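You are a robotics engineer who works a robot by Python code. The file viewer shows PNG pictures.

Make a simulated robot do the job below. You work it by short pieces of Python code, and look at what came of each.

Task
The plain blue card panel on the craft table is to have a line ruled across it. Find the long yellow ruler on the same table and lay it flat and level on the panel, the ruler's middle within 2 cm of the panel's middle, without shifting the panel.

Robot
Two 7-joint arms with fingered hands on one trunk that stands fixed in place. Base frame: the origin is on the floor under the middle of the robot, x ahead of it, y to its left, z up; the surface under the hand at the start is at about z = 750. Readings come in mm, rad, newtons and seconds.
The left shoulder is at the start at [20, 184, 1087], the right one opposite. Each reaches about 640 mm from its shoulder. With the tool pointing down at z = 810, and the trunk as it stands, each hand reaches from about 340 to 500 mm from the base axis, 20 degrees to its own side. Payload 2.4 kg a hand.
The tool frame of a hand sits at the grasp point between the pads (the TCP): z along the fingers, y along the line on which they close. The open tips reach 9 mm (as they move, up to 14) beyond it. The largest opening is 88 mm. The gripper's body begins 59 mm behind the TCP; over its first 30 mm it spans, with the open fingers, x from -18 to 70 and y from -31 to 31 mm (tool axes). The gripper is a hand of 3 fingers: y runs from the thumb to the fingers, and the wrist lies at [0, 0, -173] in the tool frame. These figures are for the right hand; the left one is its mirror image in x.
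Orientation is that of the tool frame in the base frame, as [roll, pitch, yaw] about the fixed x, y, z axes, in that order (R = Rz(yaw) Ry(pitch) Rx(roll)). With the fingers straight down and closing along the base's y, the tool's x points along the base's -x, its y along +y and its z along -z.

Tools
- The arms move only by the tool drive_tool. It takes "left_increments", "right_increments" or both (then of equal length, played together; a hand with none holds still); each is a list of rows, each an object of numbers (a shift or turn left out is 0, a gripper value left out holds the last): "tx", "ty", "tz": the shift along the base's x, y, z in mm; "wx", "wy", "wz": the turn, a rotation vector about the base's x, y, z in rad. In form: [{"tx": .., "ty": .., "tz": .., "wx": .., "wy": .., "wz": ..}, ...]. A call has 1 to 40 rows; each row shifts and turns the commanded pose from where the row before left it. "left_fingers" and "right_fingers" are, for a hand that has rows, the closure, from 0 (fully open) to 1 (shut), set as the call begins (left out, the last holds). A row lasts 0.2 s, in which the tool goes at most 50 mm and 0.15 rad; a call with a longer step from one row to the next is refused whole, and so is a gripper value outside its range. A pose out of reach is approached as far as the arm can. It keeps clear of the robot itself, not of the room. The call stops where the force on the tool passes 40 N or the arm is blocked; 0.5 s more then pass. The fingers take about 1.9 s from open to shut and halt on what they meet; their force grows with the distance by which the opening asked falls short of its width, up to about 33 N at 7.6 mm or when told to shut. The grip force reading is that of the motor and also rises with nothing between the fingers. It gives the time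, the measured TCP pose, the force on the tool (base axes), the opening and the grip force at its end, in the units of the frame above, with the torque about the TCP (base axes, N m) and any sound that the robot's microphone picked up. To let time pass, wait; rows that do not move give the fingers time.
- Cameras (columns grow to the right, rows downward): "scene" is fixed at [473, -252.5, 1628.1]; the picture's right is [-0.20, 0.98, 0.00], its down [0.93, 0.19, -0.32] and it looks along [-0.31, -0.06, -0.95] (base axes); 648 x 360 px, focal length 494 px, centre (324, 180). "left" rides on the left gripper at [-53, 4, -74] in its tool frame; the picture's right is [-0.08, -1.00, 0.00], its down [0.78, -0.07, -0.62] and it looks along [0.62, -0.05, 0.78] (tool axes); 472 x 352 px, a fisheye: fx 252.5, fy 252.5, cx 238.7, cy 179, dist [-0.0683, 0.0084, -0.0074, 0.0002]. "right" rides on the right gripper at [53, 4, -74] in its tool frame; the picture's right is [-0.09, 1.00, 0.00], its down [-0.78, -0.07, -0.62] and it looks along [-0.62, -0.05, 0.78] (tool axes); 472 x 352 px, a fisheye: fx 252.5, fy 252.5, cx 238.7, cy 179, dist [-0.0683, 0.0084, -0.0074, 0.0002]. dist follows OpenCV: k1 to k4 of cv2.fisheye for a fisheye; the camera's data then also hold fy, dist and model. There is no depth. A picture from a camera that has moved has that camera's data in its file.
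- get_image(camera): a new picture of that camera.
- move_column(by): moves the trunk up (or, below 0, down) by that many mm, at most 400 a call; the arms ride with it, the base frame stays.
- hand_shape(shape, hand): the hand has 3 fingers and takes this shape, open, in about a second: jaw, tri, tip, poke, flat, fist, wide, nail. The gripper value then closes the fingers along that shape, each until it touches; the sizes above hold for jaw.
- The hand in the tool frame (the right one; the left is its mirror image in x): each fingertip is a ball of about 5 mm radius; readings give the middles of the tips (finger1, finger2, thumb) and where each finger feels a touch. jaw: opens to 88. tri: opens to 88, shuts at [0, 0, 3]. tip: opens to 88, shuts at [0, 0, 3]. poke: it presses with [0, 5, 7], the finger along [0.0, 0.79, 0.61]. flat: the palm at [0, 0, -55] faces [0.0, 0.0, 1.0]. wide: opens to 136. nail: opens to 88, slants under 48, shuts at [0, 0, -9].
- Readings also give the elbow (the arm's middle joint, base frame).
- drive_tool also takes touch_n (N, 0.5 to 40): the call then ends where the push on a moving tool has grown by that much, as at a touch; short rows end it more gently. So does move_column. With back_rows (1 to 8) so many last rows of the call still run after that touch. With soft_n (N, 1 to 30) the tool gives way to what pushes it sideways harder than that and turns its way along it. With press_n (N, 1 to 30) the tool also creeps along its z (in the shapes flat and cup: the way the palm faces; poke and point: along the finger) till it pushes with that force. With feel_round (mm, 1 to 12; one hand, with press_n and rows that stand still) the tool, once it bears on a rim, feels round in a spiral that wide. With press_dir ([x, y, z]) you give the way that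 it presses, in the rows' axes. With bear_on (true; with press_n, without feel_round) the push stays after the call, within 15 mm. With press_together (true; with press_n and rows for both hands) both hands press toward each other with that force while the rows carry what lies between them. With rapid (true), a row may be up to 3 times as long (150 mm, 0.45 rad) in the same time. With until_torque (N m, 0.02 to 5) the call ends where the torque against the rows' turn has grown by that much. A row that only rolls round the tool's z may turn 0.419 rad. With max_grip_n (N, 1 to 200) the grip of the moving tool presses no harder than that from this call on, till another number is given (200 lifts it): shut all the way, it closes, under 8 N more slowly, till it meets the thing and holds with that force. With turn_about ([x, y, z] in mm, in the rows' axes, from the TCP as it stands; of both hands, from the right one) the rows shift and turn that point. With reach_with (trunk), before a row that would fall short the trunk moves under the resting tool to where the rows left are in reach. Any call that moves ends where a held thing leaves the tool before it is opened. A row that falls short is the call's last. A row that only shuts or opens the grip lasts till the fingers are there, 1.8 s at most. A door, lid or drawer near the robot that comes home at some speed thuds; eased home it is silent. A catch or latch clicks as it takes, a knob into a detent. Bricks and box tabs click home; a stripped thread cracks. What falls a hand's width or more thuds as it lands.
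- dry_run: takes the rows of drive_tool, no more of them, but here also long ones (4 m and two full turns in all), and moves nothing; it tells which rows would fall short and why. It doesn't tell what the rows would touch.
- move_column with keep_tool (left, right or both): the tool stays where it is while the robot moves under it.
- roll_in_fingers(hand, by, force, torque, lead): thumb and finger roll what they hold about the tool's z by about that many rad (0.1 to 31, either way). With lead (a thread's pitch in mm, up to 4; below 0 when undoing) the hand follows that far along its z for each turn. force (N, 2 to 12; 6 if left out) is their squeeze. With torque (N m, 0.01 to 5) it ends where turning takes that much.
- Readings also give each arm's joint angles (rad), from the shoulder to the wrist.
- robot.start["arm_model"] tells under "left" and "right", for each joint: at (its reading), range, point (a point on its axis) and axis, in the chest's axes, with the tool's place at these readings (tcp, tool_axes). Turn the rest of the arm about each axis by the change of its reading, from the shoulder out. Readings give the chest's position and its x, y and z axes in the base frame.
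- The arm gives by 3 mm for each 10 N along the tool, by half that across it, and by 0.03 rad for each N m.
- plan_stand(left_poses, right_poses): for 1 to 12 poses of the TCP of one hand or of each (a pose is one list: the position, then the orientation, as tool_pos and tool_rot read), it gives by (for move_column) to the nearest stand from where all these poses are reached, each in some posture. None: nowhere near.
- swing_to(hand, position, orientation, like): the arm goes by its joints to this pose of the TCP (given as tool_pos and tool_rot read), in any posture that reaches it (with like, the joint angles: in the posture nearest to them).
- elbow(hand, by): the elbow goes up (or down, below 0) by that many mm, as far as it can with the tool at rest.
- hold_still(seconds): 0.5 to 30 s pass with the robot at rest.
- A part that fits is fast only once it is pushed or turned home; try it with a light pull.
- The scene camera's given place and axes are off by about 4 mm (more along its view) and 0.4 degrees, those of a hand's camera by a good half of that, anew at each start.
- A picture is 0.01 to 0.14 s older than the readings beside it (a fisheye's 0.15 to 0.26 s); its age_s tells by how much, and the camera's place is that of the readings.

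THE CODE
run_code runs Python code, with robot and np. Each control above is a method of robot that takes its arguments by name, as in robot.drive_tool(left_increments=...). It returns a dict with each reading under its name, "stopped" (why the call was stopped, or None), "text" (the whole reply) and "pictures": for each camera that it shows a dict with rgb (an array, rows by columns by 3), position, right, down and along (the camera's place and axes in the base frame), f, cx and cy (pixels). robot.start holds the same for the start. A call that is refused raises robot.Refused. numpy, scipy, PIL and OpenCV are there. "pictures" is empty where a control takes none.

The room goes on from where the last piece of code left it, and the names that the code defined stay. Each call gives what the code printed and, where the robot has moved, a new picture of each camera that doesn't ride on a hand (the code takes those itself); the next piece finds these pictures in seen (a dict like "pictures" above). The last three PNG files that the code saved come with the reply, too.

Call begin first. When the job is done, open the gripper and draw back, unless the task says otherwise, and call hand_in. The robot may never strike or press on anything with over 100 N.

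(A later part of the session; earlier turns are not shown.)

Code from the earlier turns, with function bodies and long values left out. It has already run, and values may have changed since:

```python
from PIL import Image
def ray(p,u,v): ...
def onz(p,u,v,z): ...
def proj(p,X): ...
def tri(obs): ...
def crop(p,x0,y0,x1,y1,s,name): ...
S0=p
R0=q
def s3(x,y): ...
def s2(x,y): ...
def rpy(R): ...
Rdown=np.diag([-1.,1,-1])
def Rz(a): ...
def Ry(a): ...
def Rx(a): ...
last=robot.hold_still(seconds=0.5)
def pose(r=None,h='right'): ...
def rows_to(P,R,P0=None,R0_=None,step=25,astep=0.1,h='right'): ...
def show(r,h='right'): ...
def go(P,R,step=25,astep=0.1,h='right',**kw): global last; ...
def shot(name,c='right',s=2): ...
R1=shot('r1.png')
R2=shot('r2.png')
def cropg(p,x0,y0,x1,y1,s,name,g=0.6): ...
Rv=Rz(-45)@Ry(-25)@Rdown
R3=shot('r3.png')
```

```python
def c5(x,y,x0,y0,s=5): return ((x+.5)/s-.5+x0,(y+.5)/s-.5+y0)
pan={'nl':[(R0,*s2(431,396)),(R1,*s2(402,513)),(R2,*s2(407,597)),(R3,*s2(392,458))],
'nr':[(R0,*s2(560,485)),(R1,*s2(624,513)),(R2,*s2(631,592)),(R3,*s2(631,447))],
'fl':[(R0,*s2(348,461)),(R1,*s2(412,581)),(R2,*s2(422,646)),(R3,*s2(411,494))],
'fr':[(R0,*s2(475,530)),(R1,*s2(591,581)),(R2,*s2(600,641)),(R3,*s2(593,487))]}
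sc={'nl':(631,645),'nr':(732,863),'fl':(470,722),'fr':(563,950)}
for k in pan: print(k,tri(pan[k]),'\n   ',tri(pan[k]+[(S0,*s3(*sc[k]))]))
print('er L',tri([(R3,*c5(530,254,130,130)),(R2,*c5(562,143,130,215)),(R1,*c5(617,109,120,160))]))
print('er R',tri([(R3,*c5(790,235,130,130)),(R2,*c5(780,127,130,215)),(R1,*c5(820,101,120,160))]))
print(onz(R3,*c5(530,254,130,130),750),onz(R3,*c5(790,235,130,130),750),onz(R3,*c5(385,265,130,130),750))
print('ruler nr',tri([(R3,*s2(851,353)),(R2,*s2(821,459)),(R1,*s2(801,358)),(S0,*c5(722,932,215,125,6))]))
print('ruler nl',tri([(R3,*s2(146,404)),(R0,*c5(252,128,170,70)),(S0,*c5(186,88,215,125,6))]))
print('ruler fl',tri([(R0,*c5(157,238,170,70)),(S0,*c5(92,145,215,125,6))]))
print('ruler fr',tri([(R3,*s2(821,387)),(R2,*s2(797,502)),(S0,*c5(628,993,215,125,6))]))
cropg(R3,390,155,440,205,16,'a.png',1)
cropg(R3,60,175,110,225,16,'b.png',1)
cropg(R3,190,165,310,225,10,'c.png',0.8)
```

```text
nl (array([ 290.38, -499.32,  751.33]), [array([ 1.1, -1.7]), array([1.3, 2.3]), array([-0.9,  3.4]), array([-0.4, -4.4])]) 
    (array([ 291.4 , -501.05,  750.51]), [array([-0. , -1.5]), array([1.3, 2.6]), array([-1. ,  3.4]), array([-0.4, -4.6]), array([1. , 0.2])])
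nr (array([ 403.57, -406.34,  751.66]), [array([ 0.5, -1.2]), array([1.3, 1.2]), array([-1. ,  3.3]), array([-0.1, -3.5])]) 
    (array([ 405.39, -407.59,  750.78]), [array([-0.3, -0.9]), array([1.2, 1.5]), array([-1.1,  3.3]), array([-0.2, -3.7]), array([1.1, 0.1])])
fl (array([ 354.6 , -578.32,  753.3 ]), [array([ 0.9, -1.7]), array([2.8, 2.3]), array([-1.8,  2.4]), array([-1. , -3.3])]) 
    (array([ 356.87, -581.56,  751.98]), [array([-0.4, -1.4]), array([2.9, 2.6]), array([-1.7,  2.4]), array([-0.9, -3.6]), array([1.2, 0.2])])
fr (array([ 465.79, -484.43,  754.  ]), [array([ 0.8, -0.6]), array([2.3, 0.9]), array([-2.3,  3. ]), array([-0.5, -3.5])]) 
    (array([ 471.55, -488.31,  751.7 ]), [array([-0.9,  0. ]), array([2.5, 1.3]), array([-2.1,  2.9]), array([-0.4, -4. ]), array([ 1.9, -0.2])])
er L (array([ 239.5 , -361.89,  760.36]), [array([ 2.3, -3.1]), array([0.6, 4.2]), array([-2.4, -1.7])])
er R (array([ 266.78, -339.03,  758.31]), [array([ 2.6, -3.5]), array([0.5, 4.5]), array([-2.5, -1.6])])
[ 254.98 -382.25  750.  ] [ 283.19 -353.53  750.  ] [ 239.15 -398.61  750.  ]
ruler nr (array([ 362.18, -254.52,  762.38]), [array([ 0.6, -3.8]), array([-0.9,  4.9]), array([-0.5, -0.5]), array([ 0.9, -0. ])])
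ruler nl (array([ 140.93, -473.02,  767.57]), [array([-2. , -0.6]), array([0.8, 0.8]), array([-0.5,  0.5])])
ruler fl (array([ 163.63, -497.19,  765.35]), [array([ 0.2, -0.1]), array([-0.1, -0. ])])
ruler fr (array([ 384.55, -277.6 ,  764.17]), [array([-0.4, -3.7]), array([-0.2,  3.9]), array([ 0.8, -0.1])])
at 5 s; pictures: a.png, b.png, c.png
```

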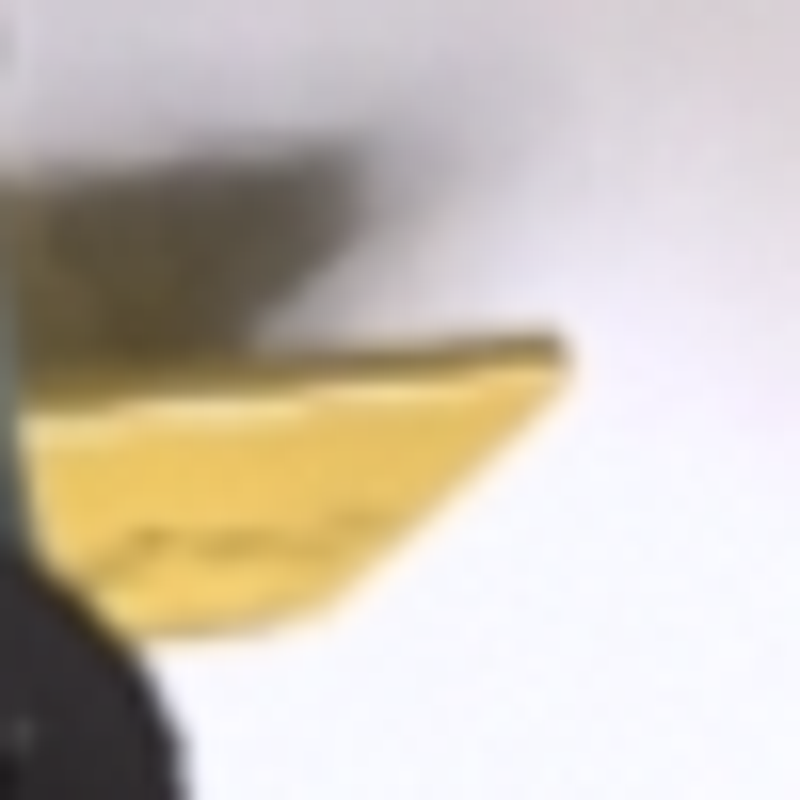

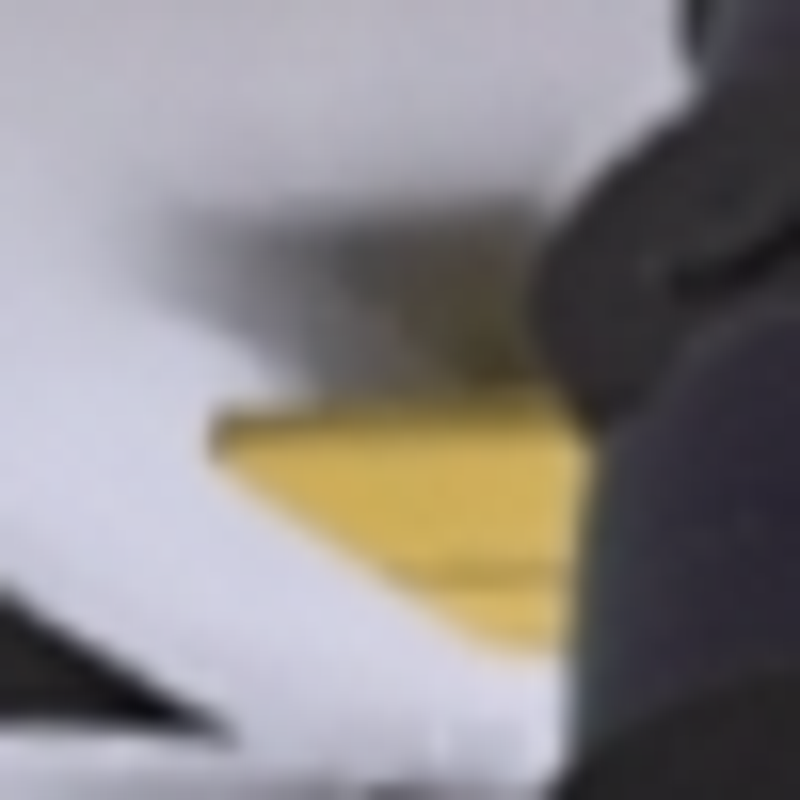

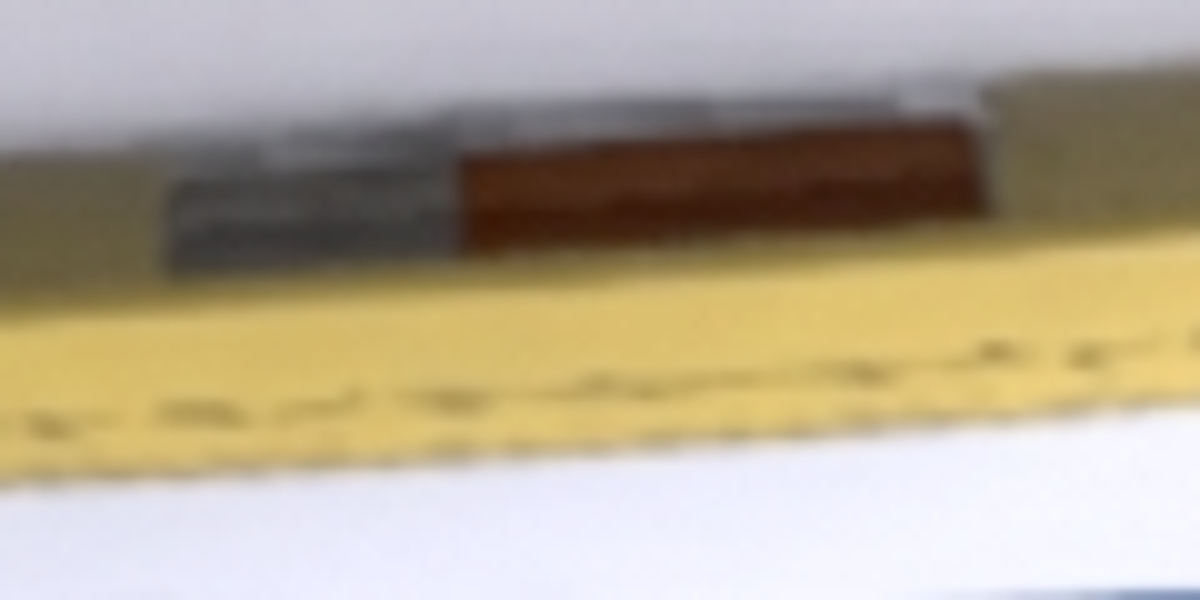

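```python
def rshot(name,c='right',s=2):
    global last
    last=robot.hold_still(seconds=0.6)
    q=shot(name,c,s); q['tool']=pose(h=c); return q
V1=rshot('v1.png')
go([200,-315,880],Rz(-45)@Rdown)
V2=rshot('v2.png')
C=np.array([382,-495.])
for s in [20,30,40,50,60,70]:
    d=np.array([np.cos(np.radians(-51)),np.sin(np.radians(-51))])
    P=list(C-s*d)
    g=list(np.array([263,-376.])-(s+7)*np.array([.713,.701]))
    r=robot.plan_stand(right_poses=[P+[760]+list(rpy(Rz(-51)@Rdown)),P+[800]+list(rpy(Rz(-51)@Rdown)),g+[766]+list(rpy(Rz(44.5)@Rdown))])
    print(s,np.round(P),r['text'])
```

```text
stopped None {'t': 7.1, 'right_tool_pos': [200.6, -315.1, 878.5], 'right_tool_rot': [3.139, 0.001, 2.358], 'right_ft_force': [0.2, 0.4, 0.9], 'right_torque': [0.01, 0.03, -0.03], 'right_gripper_width': 87.8, 'right_finger_force': 0.0, 'right_shape': 'jaw', 'right_fingertips': [[8.4, 48.6, 3.6], [-8.1, 49.1, 4.2], [0.7, -50.0, 2.8]], 'right_joint angles': [2.794, 0.656, -0.447, 2.354, -1.227, -0.401, -0.283], 'right_elbow': [104.9, -338.9, 1248.5], "right joints allow a turn about the tool's z of": [5.585, -2.793], 'chest position': [-1.1, 0.2, 1087.3]}
20 [ 369. -479.] by: None
30 [ 363. -472.] by: None
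40 [ 357. -464.] by: None
50 [ 351. -456.] by: -100.0
60 [ 344. -448.] by: -100.0
70 [ 338. -441.] by: -100.0
at 8 s; pictures: scene, v1.png, v2.png
```

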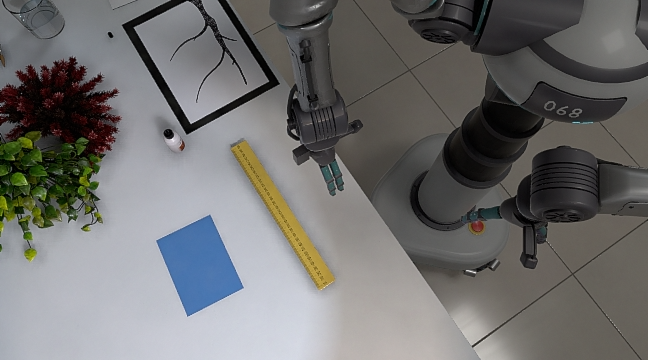

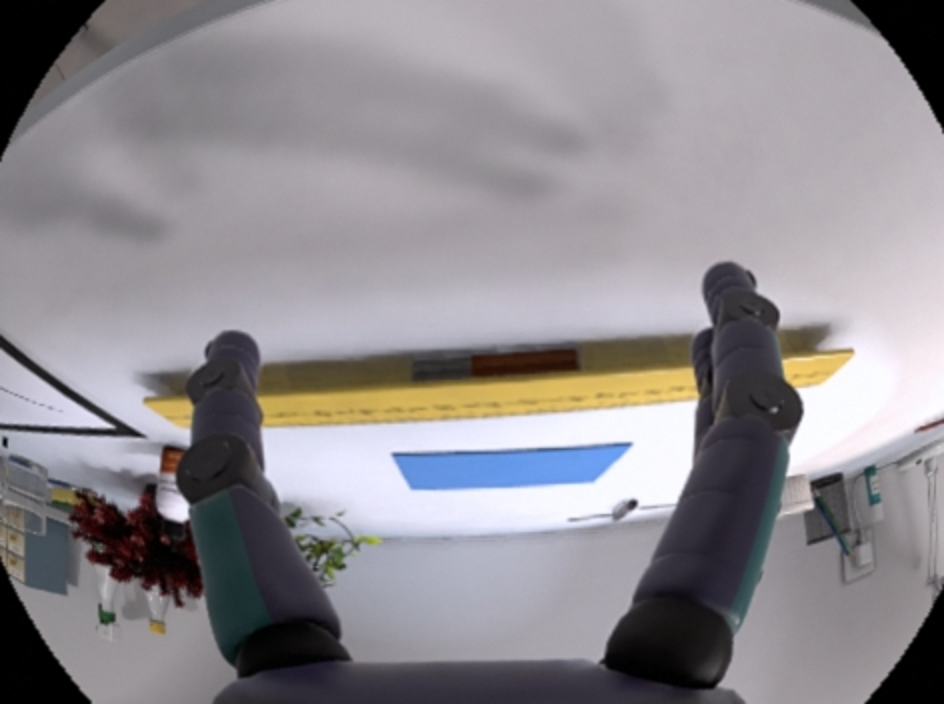

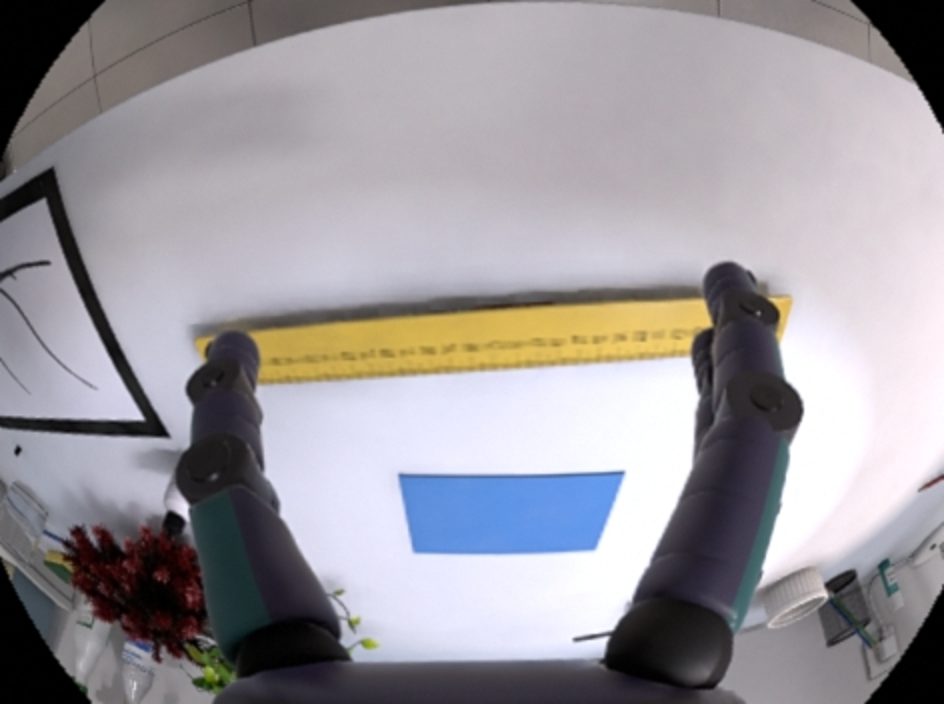

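```python
Rg=Rz(44.5)@Rdown
G=np.array([263,-376.])-65*np.array([.713,.701])
print(G)
print(robot.dry_run(right_increments=rows_to([*G,880],Rg))['text'])
go([*G,880],Rg)
V3=rshot('v3.png')
```

```text
[ 216.66 -421.56]
every row is in reach
right fingertips at the last pose, as now bent (base frame): [[176.0, -393.0, 877.0], [188.0, -382.0, 877.0], [251.0, -458.0, 878.0]]
stopped None {'t': 11.3, 'right_tool_pos': [216.0, -423.1, 880.9], 'right_tool_rot': [3.138, 0.001, -2.361], 'right_ft_force': [0.3, -0.1, -0.4], 'right_torque': [0.0, 0.0, 0.0], 'right_gripper_width': 87.8, 'right_finger_force': 0.0, 'right_shape': 'jaw', 'right_fingertips': [[8.4, 48.6, 3.6], [-8.1, 49.1, 4.2], [0.7, -50.0, 2.8]], 'right_joint angles': [2.889, 0.86, -0.623, 1.895, -0.846, -0.648, -2.552], 'right_elbow': [75.6, -376.6, 1220.1], "right joints allow a turn about the tool's z of": [6.283, -0.524], 'chest position': [0.3, -0.4, 1086.0]}
at 12 s; pictures: scene, v3.png
```

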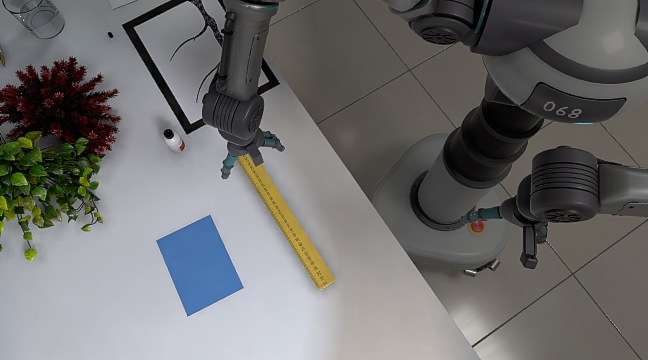

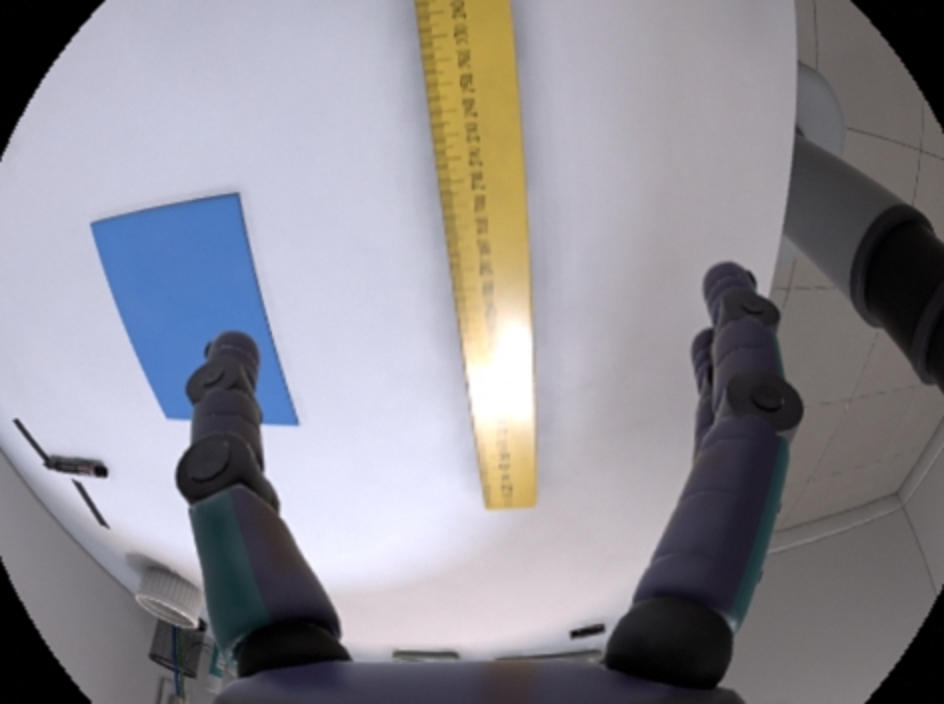

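```python
last=robot.move_column(by=-120,keep_tool='right'); show(last); print(last['left_tool_pos'])
pan={'nl':[(R0,*s2(431,396)),(V1,*s2(391,453)),(V2,*s2(399,474)),(V3,*s2(240,193))],
'nr':[(R0,*s2(560,485)),(V1,*s2(633,442)),(V2,*s2(625,471)),(V3,*s2(299,425))],
'fl':[(R0,*s2(348,461)),(V1,*s2(411,489)),(V2,*s2(413,552)),(V3,*s2(91,223))],
'fr':[(R0,*s2(475,530)),(V1,*s2(594,482)),(V2,*s2(595,549)),(V3,*s2(166,418))]}
for k in pan: print(k,tri(pan[k]))
print('ruler nr',tri([(V1,*s2(854,351)),(V2,*s2(792,297)),(V3,*s2(536,506))]))
print('ruler fr',tri([(V1,*s2(824,384)),(V3,*s2(486,509))]))
print('ruler nl',tri([(V1,*s2(143,401)),(V2,*s2(194,340)),(R0,*c5(252,128,170,70))]))
still=[dict(tx=0)]
for sh in ['jaw','tri','nail']:
    robot.hand_shape(shape=sh,hand='right')
    for f in [0.4,0.55,0.65]:
        r=robot.drive_tool(right_increments=still,right_fingers=f)
        print(sh,f,r['right_gripper_width'],r['right_fingertips'])
    shot(sh+'.png')
```

```text
stopped None {'t': 13.9, 'right_tool_pos': [217.1, -423.8, 880.0], 'right_tool_rot': [3.137, -0.001, -2.365], 'right_ft_force': [0.0, 0.6, 0.1], 'right_torque': [-0.01, -0.01, 0.02], 'right_gripper_width': 87.8, 'right_finger_force': 0.0, 'right_shape': 'jaw', 'right_fingertips': [[8.4, 48.6, 3.6], [-8.1, 49.1, 4.2], [0.7, -50.0, 2.8]], 'right_joint angles': [2.957, 0.482, -0.738, 1.861, -0.293, -0.834, -2.983], 'right_elbow': [76.1, -313.5, 1181.9], 'right hand out of reach, approached as far as the arm can': 'row 1', 'chest position': [-0.4, -0.6, 986.6]}
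[272.3, -46.7, 878.3]
nl (array([ 292.51, -500.92,  753.11]), [array([0.1, 0.4]), array([1.1, 0.1]), array([-0.6, -0.1]), array([ 0.3, -1.1])])
nr (array([ 407.86, -407.15,  751.51]), [array([-0. ,  0.3]), array([ 0.3, -0.4]), array([-0.4,  0.3]), array([ 0.4, -0.1])])
fl (array([ 358.93, -580.87,  753.7 ]), [array([0.1, 0.2]), array([0.6, 0.1]), array([-0.2,  0.1]), array([ 0.2, -1. ])])
fr (array([ 472.23, -487.01,  753.27]), [array([-0.2,  0.8]), array([ 0.2, -0.6]), array([-0.7,  0.3]), array([ 0.9, -0.1])])
ruler nr (array([ 362.46, -254.19,  764.27]), [array([ 0.1, -0.8]), array([-0.4,  0.7]), array([0.3, 0.4])])
ruler fr (array([ 385.97, -277.33,  765.04]), [array([-1.2, -1. ]), array([0.3, 1.2])])
ruler nl (array([ 141.01, -474.05,  766.24]), [array([ 0.2, -0.2]), array([-0.5, -0.4]), array([-0.1,  0.6])])
jaw 0.4 52.3 [[8.1, 31.4, 2.9], [-8.0, 31.5, 2.9], [-0.4, -32.9, 3.6]]
jaw 0.55 38.8 [[8.2, 24.0, 2.8], [-8.5, 24.4, 2.8], [0.5, -25.9, 3.2]]
jaw 0.65 29.5 [[7.2, 19.8, 3.2], [-8.8, 19.8, 3.0], [0.3, -19.1, 1.8]]
tri 0.4 52.2 [[7.8, 29.5, 4.0], [-8.2, 30.4, 4.1], [-0.5, -33.6, 2.5]]
tri 0.55 38.9 [[8.5, 23.2, 3.8], [-8.3, 24.1, 3.5], [0.6, -25.9, 3.1]]
tri 0.65 29.9 [[7.2, 20.4, 3.9], [-8.0, 19.8, 4.3], [-0.1, -20.9, 3.2]]
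nail 0.4 52.6 [[8.3, 27.3, -5.3], [-8.1, 26.6, -5.3], [-0.7, -28.7, -5.8]]
nail 0.55 36.6 [[7.1, 21.8, -10.0], [-8.1, 22.0, -9.1], [0.8, -21.5, -8.9]]
nail 0.65 27.9 [[8.2, 20.3, -8.7], [-8.2, 19.9, -9.2], [1.1, -20.3, -8.8]]
at 28 s; pictures: scene, jaw.png, tri.png, nail.png
```

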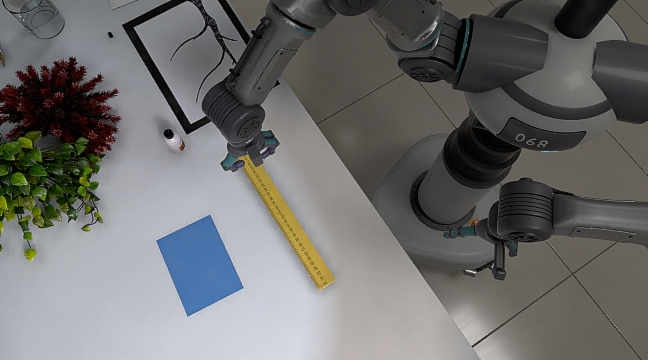

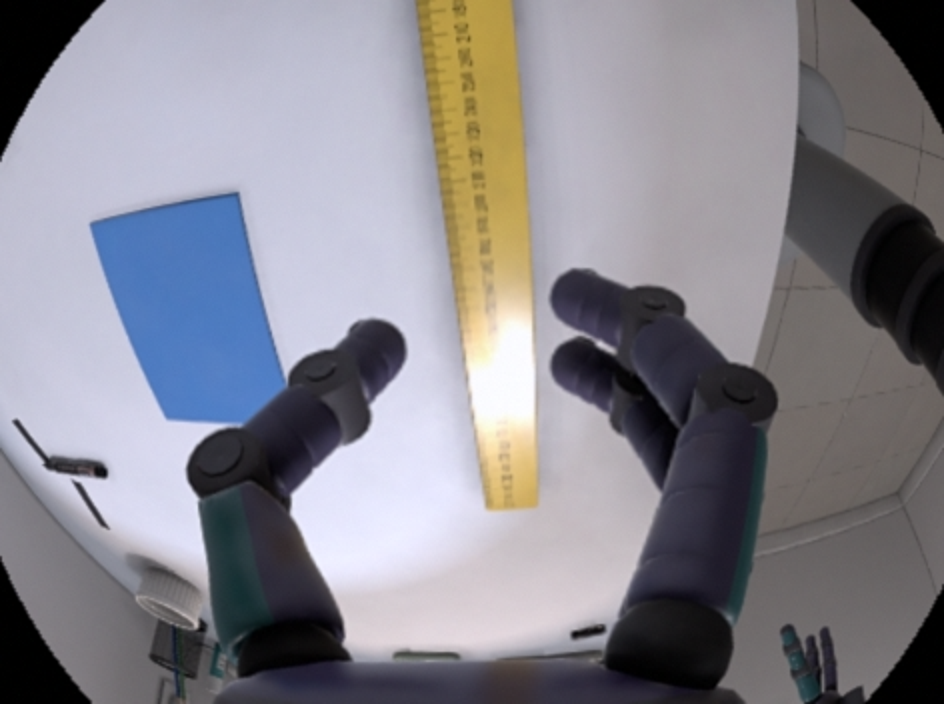

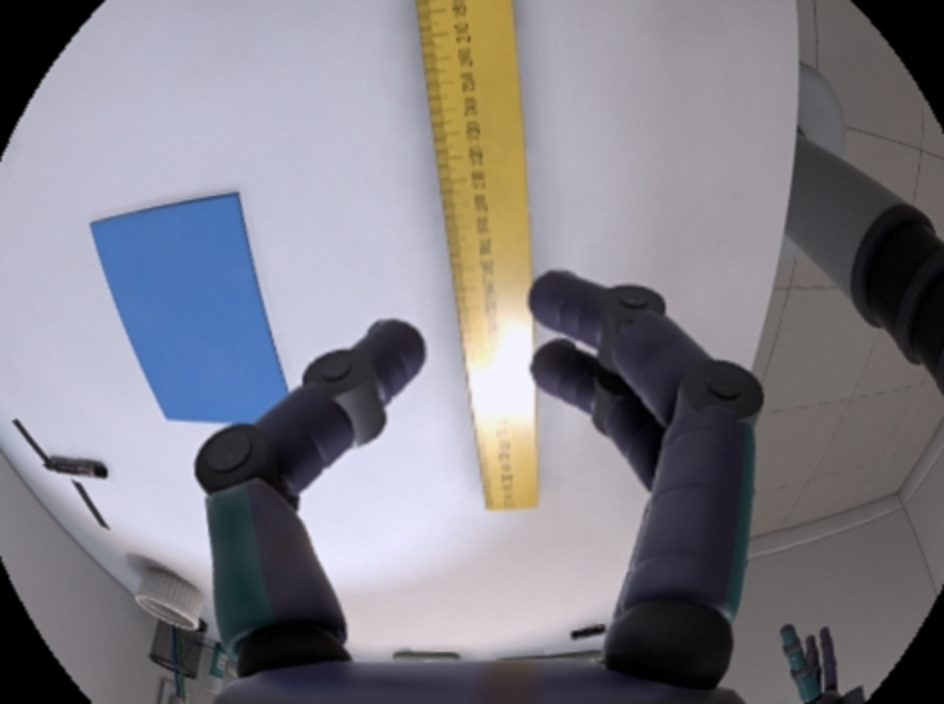

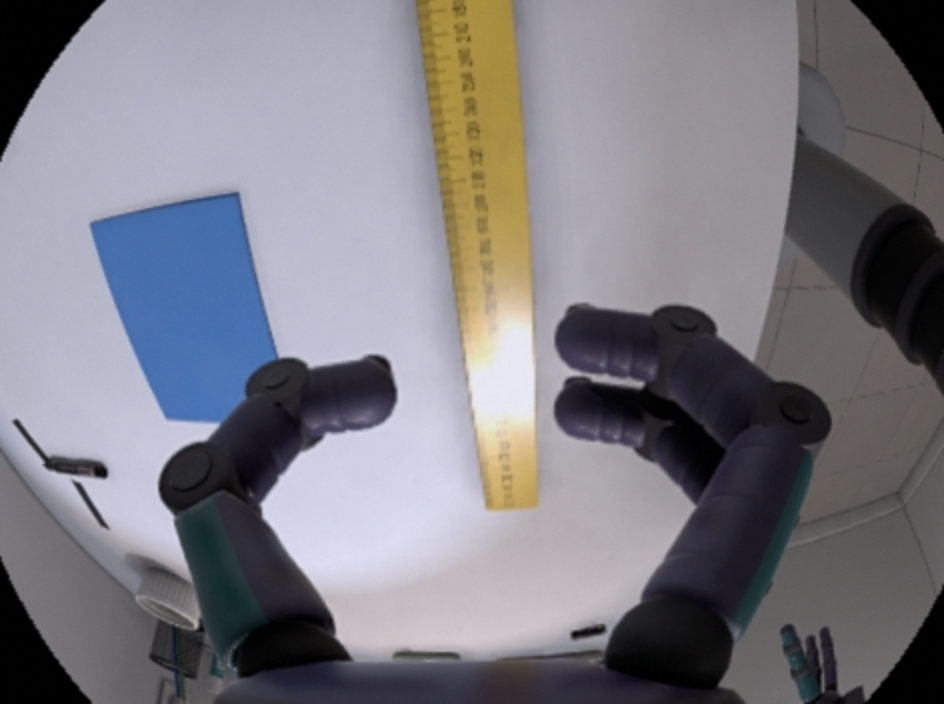

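```python
last=robot.hand_shape(shape='jaw',hand='right')
last=robot.drive_tool(right_increments=still,right_fingers=0.35); show(last)
def chain(poses,step=45,astep=0.14):
    P0,R0_=pose(); rows=[]
    for P,R in poses:
        rows+=rows_to(P,R,P0,R0_,step,astep); P0=np.array(P,float);R0_=R
    return rows
C=np.array([382.9,-494.0])
dP=np.array([np.cos(np.radians(-51)),np.sin(np.radians(-51))])
Rp=Rz(-51)@Rdown
T=C+dP*(6-70)
rows=chain([([*G,759],Rg),([*G,800],Rg),([*T,800],Rp),([*T,759],Rp)])
print(len(rows),robot.dry_run(right_increments=rows)['text'])
```

```text
stopped None {'t': 30.2, 'right_tool_pos': [217.4, -423.4, 879.8], 'right_tool_rot': [3.139, -0.002, -2.364], 'right_ft_force': [-0.1, -0.8, 0.3], 'right_mean force': [0.04, -0.11, 0.05], 'right_torque': [-0.04, 0.01, -0.01], 'right_gripper_width': 53.9, 'right_finger_force': 0.0, 'right_shape': 'jaw', 'right_fingertips': [[7.2, 31.2, 4.2], [-7.7, 32.2, 4.3], [-0.1, -32.7, 3.9]], 'right_joint angles': [2.955, 0.483, -0.737, 1.862, -0.295, -0.833, -2.981], 'right_elbow': [76.1, -313.5, 1181.9], "right joints allow a turn about the tool's z of": [6.283, 0.0], 'chest position': [-0.4, -0.5, 986.7]}
17 every row is in reach
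right fingertips at the last pose, as now bent (base frame): [[362.0, -418.0, 756.0], [372.0, -430.0, 756.0], [316.0, -465.0, 757.0]]
at 30 s; pictures: scene
```

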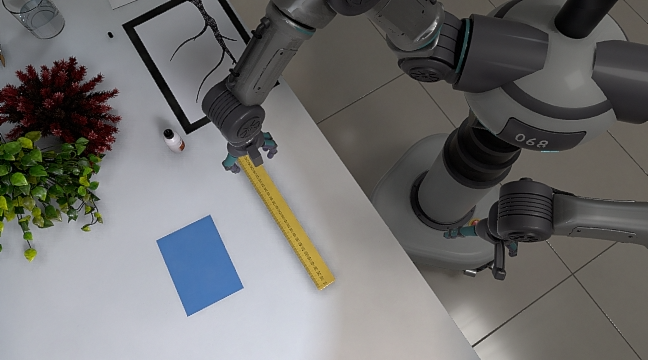

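```python
M=np.array([263.3,-375.7]); aR=44.74
uR=np.array([np.cos(np.radians(aR)),np.sin(np.radians(aR))]); vR=np.array([-uR[1],uR[0]])
G=M-68*uR; Rg=Rz(aR)@Rdown
go([*G,800],Rg,step=15,right_fingers=0.3)
V4=rshot('v4.png')
def yellow_edges(q,rows,z):
    rgb=q['rgb'].astype(float); y=(rgb[...,0]+rgb[...,1])/2-rgb[...,2]
    out=[]
    for v in rows:
        line=y[v-1:v+2].mean(0); idx=np.where(line>35)[0]
        if len(idx)<5: continue
        l,r=idx[0],idx[-1]
        hl=(np.median(line[l+2:l+6])+np.median(line[max(l-8,0):l-3]))/2; hr=(np.median(line[r-5:r-1])+np.median(line[r+4:r+9]))/2
        i=np.where(line[l-4:l+6]>hl)[0][0]+l-4; ul=i-1+(hl-line[i-1])/(line[i]-line[i-1])
        i=np.where(line[r-5:r+5]>hr)[0][-1]+r-5; ur=i+(line[i]-hr)/(line[i]-line[i+1])
        out.append((onz(q,ul,v,z),onz(q,ur,v,z)))
    return out
for q in (V3,V4):
  for a,b in yellow_edges(q,[10,40,70,100,130,230,245,260,275],765):
    print('u %.1f  vL %.1f vR %.1f mid %.1f w %.1f'%((a[:2]-M)@uR,(a[:2]-M)@vR,(b[:2]-M)@vR,((a+b)[:2]/2-M)@vR,(b-a)[:2]@vR))
  print()
print(pose()[0][:2]-G)
```

```text
stopped None {'t': 31.9, 'right_tool_pos': [214.7, -424.1, 800.9], 'right_tool_rot': [3.139, -0.002, -2.364], 'right_ft_force': [0.1, -0.3, -0.7], 'right_torque': [0.0, 0.03, 0.01], 'right_gripper_width': 62.3, 'right_finger_force': 0.0, 'right_shape': 'jaw', 'right_fingertips': [[8.1, 35.6, 4.2], [-8.4, 35.7, 3.5], [-0.5, -37.0, 2.9]], 'right_joint angles': [2.789, 0.649, -0.698, 1.909, -0.407, -0.574, -2.897], 'right_elbow': [100.9, -344.1, 1149.8], "right joints allow a turn about the tool's z of": [6.283, -0.349], 'chest position': [0.3, 0.6, 985.7]}
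u -126.7  vL -18.8 vR 14.7 mid -2.1 w 33.5
u -101.9  vL -18.6 vR 14.9 mid -1.9 w 33.5
u -77.3  vL -18.5 vR 14.9 mid -1.8 w 33.4
u -51.9  vL -18.3 vR 15.1 mid -1.6 w 33.4
u -24.6  vL -18.3 vR 15.2 mid -1.5 w 33.5
u 103.2  vL -17.4 vR 16.0 mid -0.7 w 33.4
u 132.7  vL -16.9 vR 16.1 mid -0.4 w 33.0

u -127.1  vL -18.2 vR 15.9 mid -1.1 w 34.1
u -112.3  vL -18.1 vR 16.0 mid -1.1 w 34.1
u -97.6  vL -17.9 vR 16.2 mid -0.9 w 34.1
u -82.5  vL -17.9 vR 16.3 mid -0.8 w 34.2
u -66.3  vL -17.8 vR 16.4 mid -0.7 w 34.2
u 9.0  vL -17.4 vR 17.2 mid -0.1 w 34.7
u 26.4  vL -17.2 vR 17.1 mid -0.1 w 34.3
u 47.0  vL -16.9 vR 17.2 mid 0.1 w 34.1
u 71.9  vL -16.7 vR 17.1 mid 0.2 w 33.9

[-0.3  -0.64]
at 32 s; pictures: scene, v4.png
```

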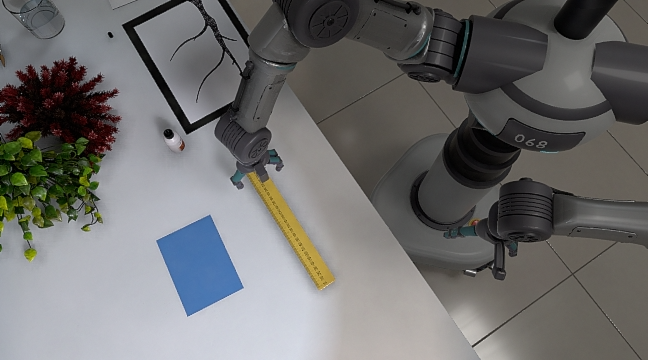

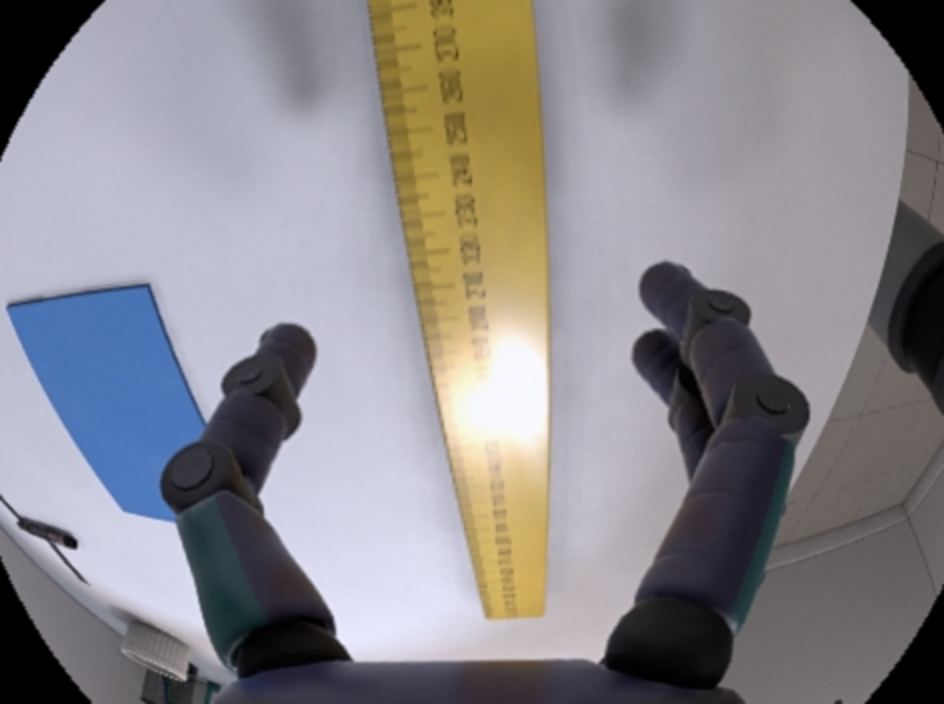

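```python
aR=45.1
uR=np.array([np.cos(np.radians(aR)),np.sin(np.radians(aR))]); vR=np.array([-uR[1],uR[0]])
Rg=Rz(aR)@Rdown
go([*M,792],Rg,step=15,right_fingers=0.95)
last=robot.hold_still(seconds=0.6); show(last)
last=robot.drive_tool(right_increments=[dict(tz=-1.0)]*24,touch_n=1.5); show(last)
last=robot.hold_still(seconds=0.6); show(last)
V5=shot('v5.png')
```

```text
stopped None {'t': 33.9, 'right_tool_pos': [263.6, -375.4, 791.2], 'right_tool_rot': [-3.141, 0.007, -2.357], 'right_ft_force': [-0.5, -0.3, -1.1], 'right_torque': [0.01, 0.0, 0.01], 'right_gripper_width': 11.5, 'right_finger_force': 0.0, 'right_shape': 'jaw', 'right_fingertips': [[7.5, 9.0, 3.2], [-8.5, 8.7, 2.9], [0.5, -11.3, 1.9]], 'right_joint angles': [2.611, 0.565, -0.445, 1.909, -0.393, -0.531, -2.693], 'right_elbow': [141.7, -321.2, 1141.4], "right joints allow a turn about the tool's z of": [6.283, -0.873], 'chest position': [0.3, 0.4, 985.6]}
stopped None {'t': 34.5, 'right_tool_pos': [263.3, -375.6, 791.3], 'right_tool_rot': [-3.141, 0.007, -2.357], 'right_ft_force': [-0.5, 0.5, -0.3], 'right_mean force': [0.08, -0.23, 0.35], 'right_torque': [-0.01, 0.01, -0.01], 'right_gripper_width': 4.0, 'right_finger_force': 0.1, 'right_shape': 'jaw', 'right_fingertips': [[8.0, 3.7, 1.5], [-7.6, 3.9, 2.1], [0.3, -5.2, 1.1]], 'right_joint angles': [2.613, 0.567, -0.447, 1.909, -0.394, -0.532, -2.695], 'right_elbow': [141.7, -321.2, 1141.4], 'chest position': [0.3, 0.5, 985.6]}
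stopped stopped in row 20 (right hand): the force on the tool changed by as much as was asked; the commanded pose now lies on the row's line, as far along as the tool got {'t': 39.0, 'right_tool_pos': [263.9, -374.7, 774.4], 'right_tool_rot': [3.14, 0.007, -2.357], 'right_ft_force': [-0.4, 0.7, 0.7], 'right_torque': [0.0, -0.04, 0.01], 'right_gripper_width': 4.9, 'right_finger_force': 0.1, 'right_shape': 'jaw', 'right_fingertips': [[8.0, 6.5, 3.3], [-8.6, 6.8, 2.7], [0.3, -8.5, 1.5]], 'right_touch': [None, [-7.6, 5.9, 9.0], None], 'right_joint angles': [2.546, 0.59, -0.428, 1.899, -0.405, -0.48, -2.686], 'right_elbow': [144.9, -328.7, 1132.9], "right joints allow a turn about the tool's z of": [6.283, -0.873], 'chest position': [0.3, 0.5, 985.6]}
stopped None {'t': 39.6, 'right_tool_pos': [263.9, -374.7, 774.3], 'right_tool_rot': [3.14, 0.007, -2.357], 'right_ft_force': [-0.4, -0.3, 0.6], 'right_mean force': [0.02, -0.04, 1.0], 'right_torque': [0.04, 0.02, 0.01], 'right_gripper_width': 5.1, 'right_finger_force': 0.0, 'right_shape': 'jaw', 'right_fingertips': [[7.3, 7.6, 2.8], [-8.6, 6.8, 2.7], [0.3, -8.5, 1.5]], 'right_touch': [[8.7, 6.9, 9.1], None, None], 'right_joint angles': [2.546, 0.592, -0.428, 1.899, -0.405, -0.48, -2.686], 'right_elbow': [144.9, -328.7, 1132.9], 'chest position': [0.3, 0.5, 985.6]}
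at 40 s; pictures: scene, v5.png
```

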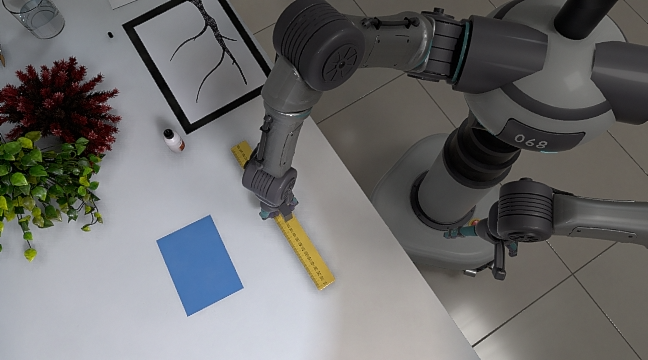

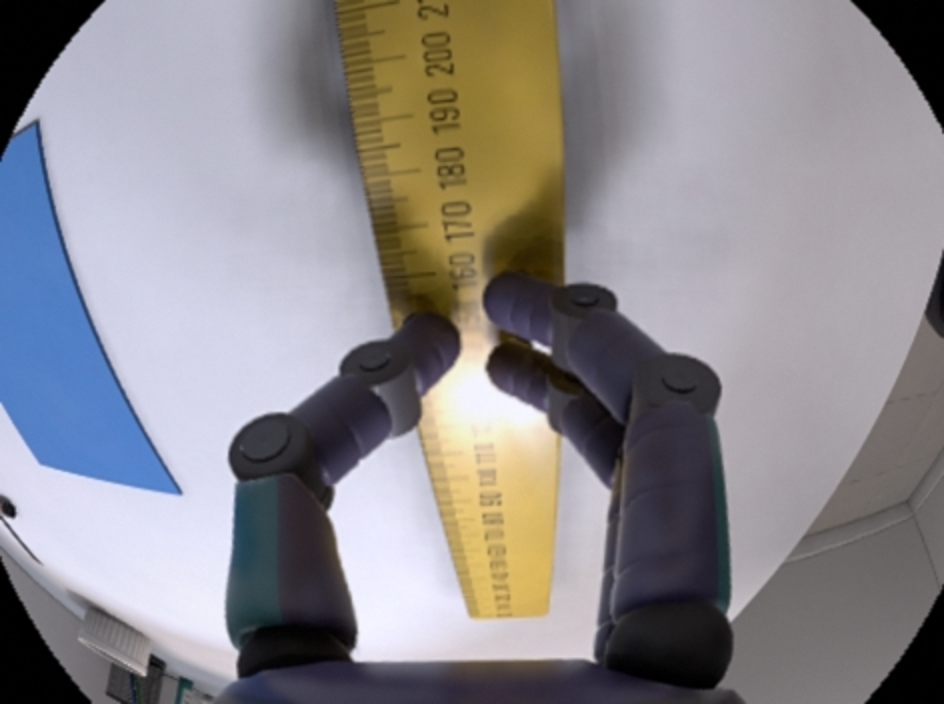

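```python
last=robot.drive_tool(right_increments=[dict(tz=4)]*5)
G=M-68*uR-0.5*vR
go([*G,792],Rg,step=15,right_fingers=0.35)
last=robot.hold_still(seconds=0.6); show(last)
go([*G,770],Rg,step=5)
last=robot.hold_still(seconds=0.5); show(last)
last=robot.drive_tool(right_increments=[dict(tz=-1.0)]*16,touch_n=1.5); show(last)
last=robot.hold_still(seconds=0.6); show(last)
V6=shot('v6.png')
```

```text
stopped None {'t': 42.3, 'right_tool_pos': [215.3, -424.3, 792.4], 'right_tool_rot': [3.141, 0.003, -2.348], 'right_ft_force': [0.1, 0.6, 0.7], 'right_torque': [0.02, 0.01, 0.01], 'right_gripper_width': 54.9, 'right_finger_force': 0.0, 'right_shape': 'jaw', 'right_fingertips': [[7.8, 33.5, 2.2], [-8.5, 33.3, 3.3], [0.2, -34.3, 2.9]], 'right_joint angles': [2.791, 0.698, -0.677, 1.906, -0.49, -0.559, -2.845], 'right_elbow': [98.3, -354.4, 1142.8], "right joints allow a turn about the tool's z of": [6.283, -0.349], 'chest position': [0.3, 0.5, 985.6]}
stopped None {'t': 42.9, 'right_tool_pos': [215.4, -424.5, 792.0], 'right_tool_rot': [3.141, 0.003, -2.348], 'right_ft_force': [0.4, 0.1, 0.6], 'right_mean force': [-0.01, 0.13, -0.05], 'right_torque': [-0.02, 0.01, 0.03], 'right_gripper_width': 55.5, 'right_finger_force': 0.0, 'right_shape': 'jaw', 'right_fingertips': [[7.8, 33.5, 2.2], [-8.5, 33.3, 3.3], [0.2, -34.3, 2.9]], 'right_joint angles': [2.789, 0.7, -0.677, 1.904, -0.49, -0.559, -2.845], 'right_elbow': [100.9, -351.2, 1139.1], 'chest position': [0.3, 0.4, 985.6]}
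stopped None {'t': 44.1, 'right_tool_pos': [215.6, -423.4, 770.1], 'right_tool_rot': [-3.134, 0.0, -2.354], 'right_ft_force': [0.0, 0.7, -0.3], 'right_torque': [-0.01, 0.01, -0.01], 'right_gripper_width': 55.5, 'right_finger_force': 0.1, 'right_shape': 'jaw', 'right_fingertips': [[7.8, 33.5, 2.2], [-8.5, 33.3, 3.3], [0.2, -34.3, 2.9]], 'right_joint angles': [2.705, 0.733, -0.651, 1.899, -0.508, -0.48, -2.817], 'right_elbow': [110.0, -357.3, 1127.9], "right joints allow a turn about the tool's z of": [6.283, -0.524], 'chest position': [0.4, 0.4, 985.6]}
stopped None {'t': 44.6, 'right_tool_pos': [215.6, -423.3, 770.2], 'right_tool_rot': [-3.134, 0.0, -2.354], 'right_ft_force': [-0.6, -0.5, -0.1], 'right_mean force': [-0.02, 0.06, -0.01], 'right_torque': [-0.02, 0.01, -0.01], 'right_gripper_width': 55.5, 'right_finger_force': 0.0, 'right_shape': 'jaw', 'right_fingertips': [[7.8, 33.5, 2.2], [-8.5, 33.3, 3.3], [0.2, -34.3, 2.9]], 'right_joint angles': [2.705, 0.733, -0.651, 1.901, -0.508, -0.48, -2.817], 'right_elbow': [110.0, -357.3, 1127.9], 'chest position': [0.3, 0.4, 985.6]}
stopped stopped in row 13 (right hand): the force on the tool changed by as much as was asked; the commanded pose now lies on the row's line, as far along as the tool got {'t': 47.6, 'right_tool_pos': [214.5, -425.2, 758.6], 'right_tool_rot': [-3.139, -0.008, -2.357], 'right_ft_force': [-0.2, 0.3, 1.6], 'right_torque': [0.06, 0.0, 0.02], 'right_gripper_width': 55.5, 'right_finger_force': 0.1, 'right_shape': 'jaw', 'right_fingertips': [[7.8, 33.5, 2.2], [-8.3, 34.4, 3.5], [0.2, -34.3, 2.9]], 'right_touch': [None, [-9.0, 36.1, 9.2], None], 'right_joint angles': [2.674, 0.763, -0.625, 1.89, -0.571, -0.468, -2.759], 'right_elbow': [111.7, -361.8, 1117.9], "right joints allow a turn about the tool's z of":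 [6.283, -0.524], 'chest position': [0.0, -0.4, 984.3]}
stopped None {'t': 48.2, 'right_tool_pos': [214.5, -425.2, 758.6], 'right_tool_rot': [-3.139, -0.008, -2.357], 'right_ft_force': [-0.4, -0.5, 0.7], 'right_mean force': [-0.06, -0.4, 0.8], 'right_torque': [0.04, 0.0, -0.02], 'right_gripper_width': 55.5, 'right_finger_force': 0.1, 'right_shape': 'jaw', 'right_fingertips': [[7.8, 33.5, 2.2], [-8.3, 34.4, 3.5], [0.2, -34.3, 2.9]], 'right_touch': [None, [-8.8, 35.7, 9.1], None], 'right_joint angles': [2.674, 0.763, -0.625, 1.892, -0.571, -0.468, -2.759], 'right_elbow': [111.7, -361.8, 1117.9], 'chest position': [0.0, -0.4, 984.3]}
at 48 s; pictures: scene, v6.png
```

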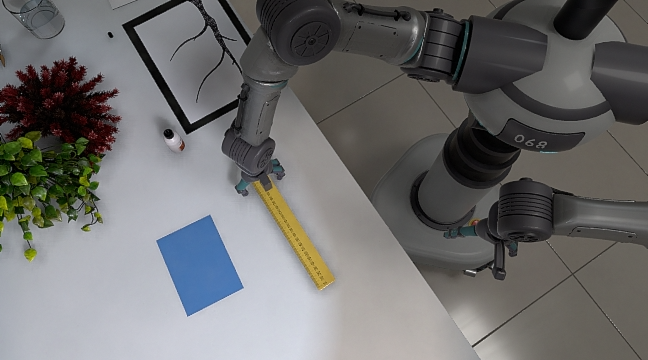

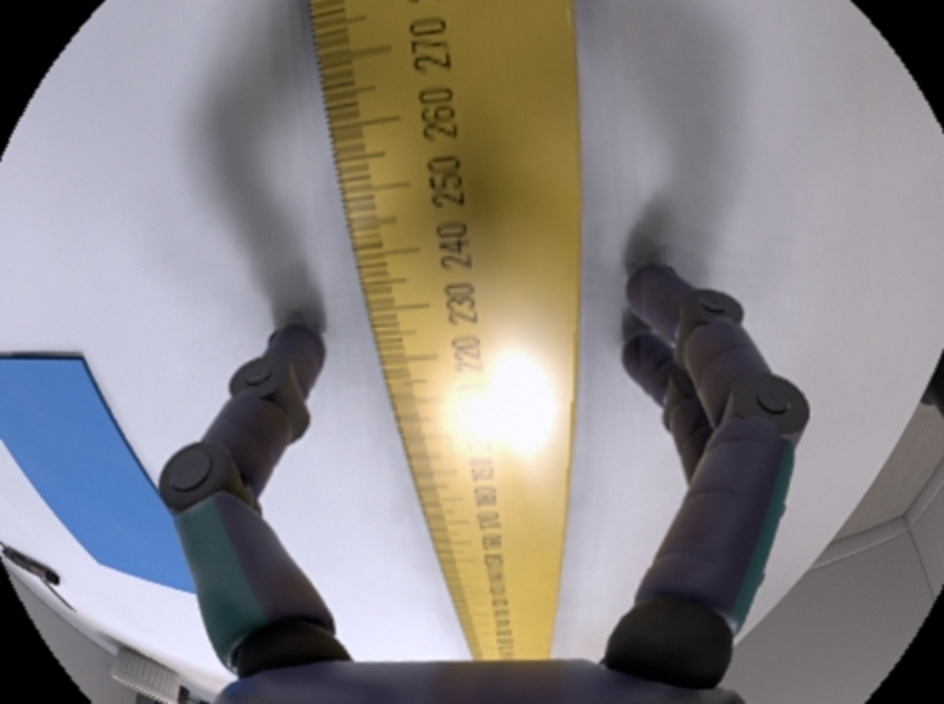

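```python
for a,b in yellow_edges(V6,[10,40,70,100,130,160,260,290,320],765.3):
    print('u %.1f  vL %.1f vR %.1f mid %.1f w %.1f'%((a[:2]-M)@uR,(a[:2]-M)@vR,(b[:2]-M)@vR,((a+b)[:2]/2-M)@vR,(b-a)[:2]@vR))
go([*G,766.5],Rg,step=3)
last=robot.drive_tool(right_increments=still*3,right_fingers=0.52); show(last)
V7=rshot('v7.png'); show(last)
P,R=pose(); print('off',(P[:2]-M)@uR,(P[:2]-M)@vR)
for a,b in yellow_edges(V7,[10,40,70,100,130,260,290,320],765.3):
    print(R.T@(a-P),R.T@(b-P))
```

```text
u -126.4  vL -18.9 vR 15.4 mid -1.7 w 34.3
u -117.0  vL -18.8 vR 15.4 mid -1.7 w 34.2
u -107.7  vL -18.7 vR 15.4 mid -1.7 w 34.2
u -98.2  vL -18.9 vR 15.4 mid -1.7 w 34.3
u -88.1  vL -18.7 vR 15.4 mid -1.7 w 34.2
u -76.9  vL -18.8 vR 15.5 mid -1.6 w 34.3
u -18.8  vL -18.5 vR 15.6 mid -1.5 w 34.1
u 14.9  vL -18.4 vR 15.4 mid -1.5 w 33.8
u 72.3  vL -18.2 vR 15.3 mid -1.4 w 33.5
stopped None {'t': 49.3, 'right_tool_pos': [215.3, -423.1, 766.8], 'right_tool_rot': [3.139, 0.005, -2.354], 'right_ft_force': [-0.6, 0.0, -0.2], 'right_torque': [-0.01, -0.01, 0.03], 'right_gripper_width': 55.2, 'right_finger_force': 0.0, 'right_shape': 'jaw', 'right_fingertips': [[7.8, 33.5, 2.2], [-7.7, 34.0, 4.4], [0.2, -34.3, 2.9]], 'right_joint angles': [2.717, 0.761, -0.635, 1.892, -0.564, -0.503, -2.773], 'right_elbow': [106.7, -361.0, 1121.5], "right joints allow a turn about the tool's z of": [6.283, -0.524], 'chest position': [0.0, -0.5, 984.3]}
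stopped None {'t': 50.8, 'right_tool_pos': [215.4, -423.1, 766.7], 'right_tool_rot': [3.139, 0.005, -2.354], 'right_ft_force': [0.0, 0.3, -0.8], 'right_mean force': [0.14, -0.04, -0.19], 'right_torque': [-0.02, 0.0, -0.02], 'right_gripper_width': 41.7, 'right_finger_force': 0.1, 'right_shape': 'jaw', 'right_fingertips': [[8.4, 25.6, 3.3], [-7.9, 26.4, 2.4], [-0.4, -26.6, 2.9]], 'right_joint angles': [2.717, 0.761, -0.635, 1.892, -0.564, -0.503, -2.773], 'right_elbow': [106.7, -361.0, 1121.5], "right joints allow a turn about the tool's z of": [6.283, -0.524], 'chest position': [0.0, -0.5, 984.3]}
stopped None {'t': 51.4, 'right_tool_pos': [215.4, -423.1, 766.7], 'right_tool_rot': [3.139, 0.005, -2.354], 'right_ft_force': [-0.7, -0.2, 0.0], 'right_mean force': [-0.25, -0.18, -0.31], 'right_torque': [0.01, 0.01, 0.0], 'right_gripper_width': 41.9, 'right_finger_force': 0.0, 'right_shape': 'jaw', 'right_fingertips': [[8.4, 25.6, 3.3], [-7.9, 26.4, 2.4], [-0.4, -26.6, 2.9]], 'right_joint angles': [2.717, 0.761, -0.635, 1.892, -0.564, -0.501, -2.773], 'right_elbow': [106.7, -361.0, 1121.5], 'chest position': [0.0, -0.5, 984.3]}
off -67.38655654365152 0.47116577683543426
[ 56.74 -20.63   1.06] [51.68 13.84  1.18]
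[ 46.13 -20.32   1.12] [41.78 13.98  1.23]
[ 35.72 -20.13   1.17] [31.86 14.22  1.28]
[ 25.03 -20.     1.22] [21.54 14.42  1.33]
[ 13.6  -19.76   1.28] [10.37 14.68  1.39]
[-65.96 -17.97   1.68] [-69.65  16.37   1.79]
[-105.58  -16.97    1.88] [-110.24   17.08    2.  ]
[-174.44  -15.46    2.23] [-181.25   18.42    2.35]
at 51 s; pictures: scene, v7.png
```

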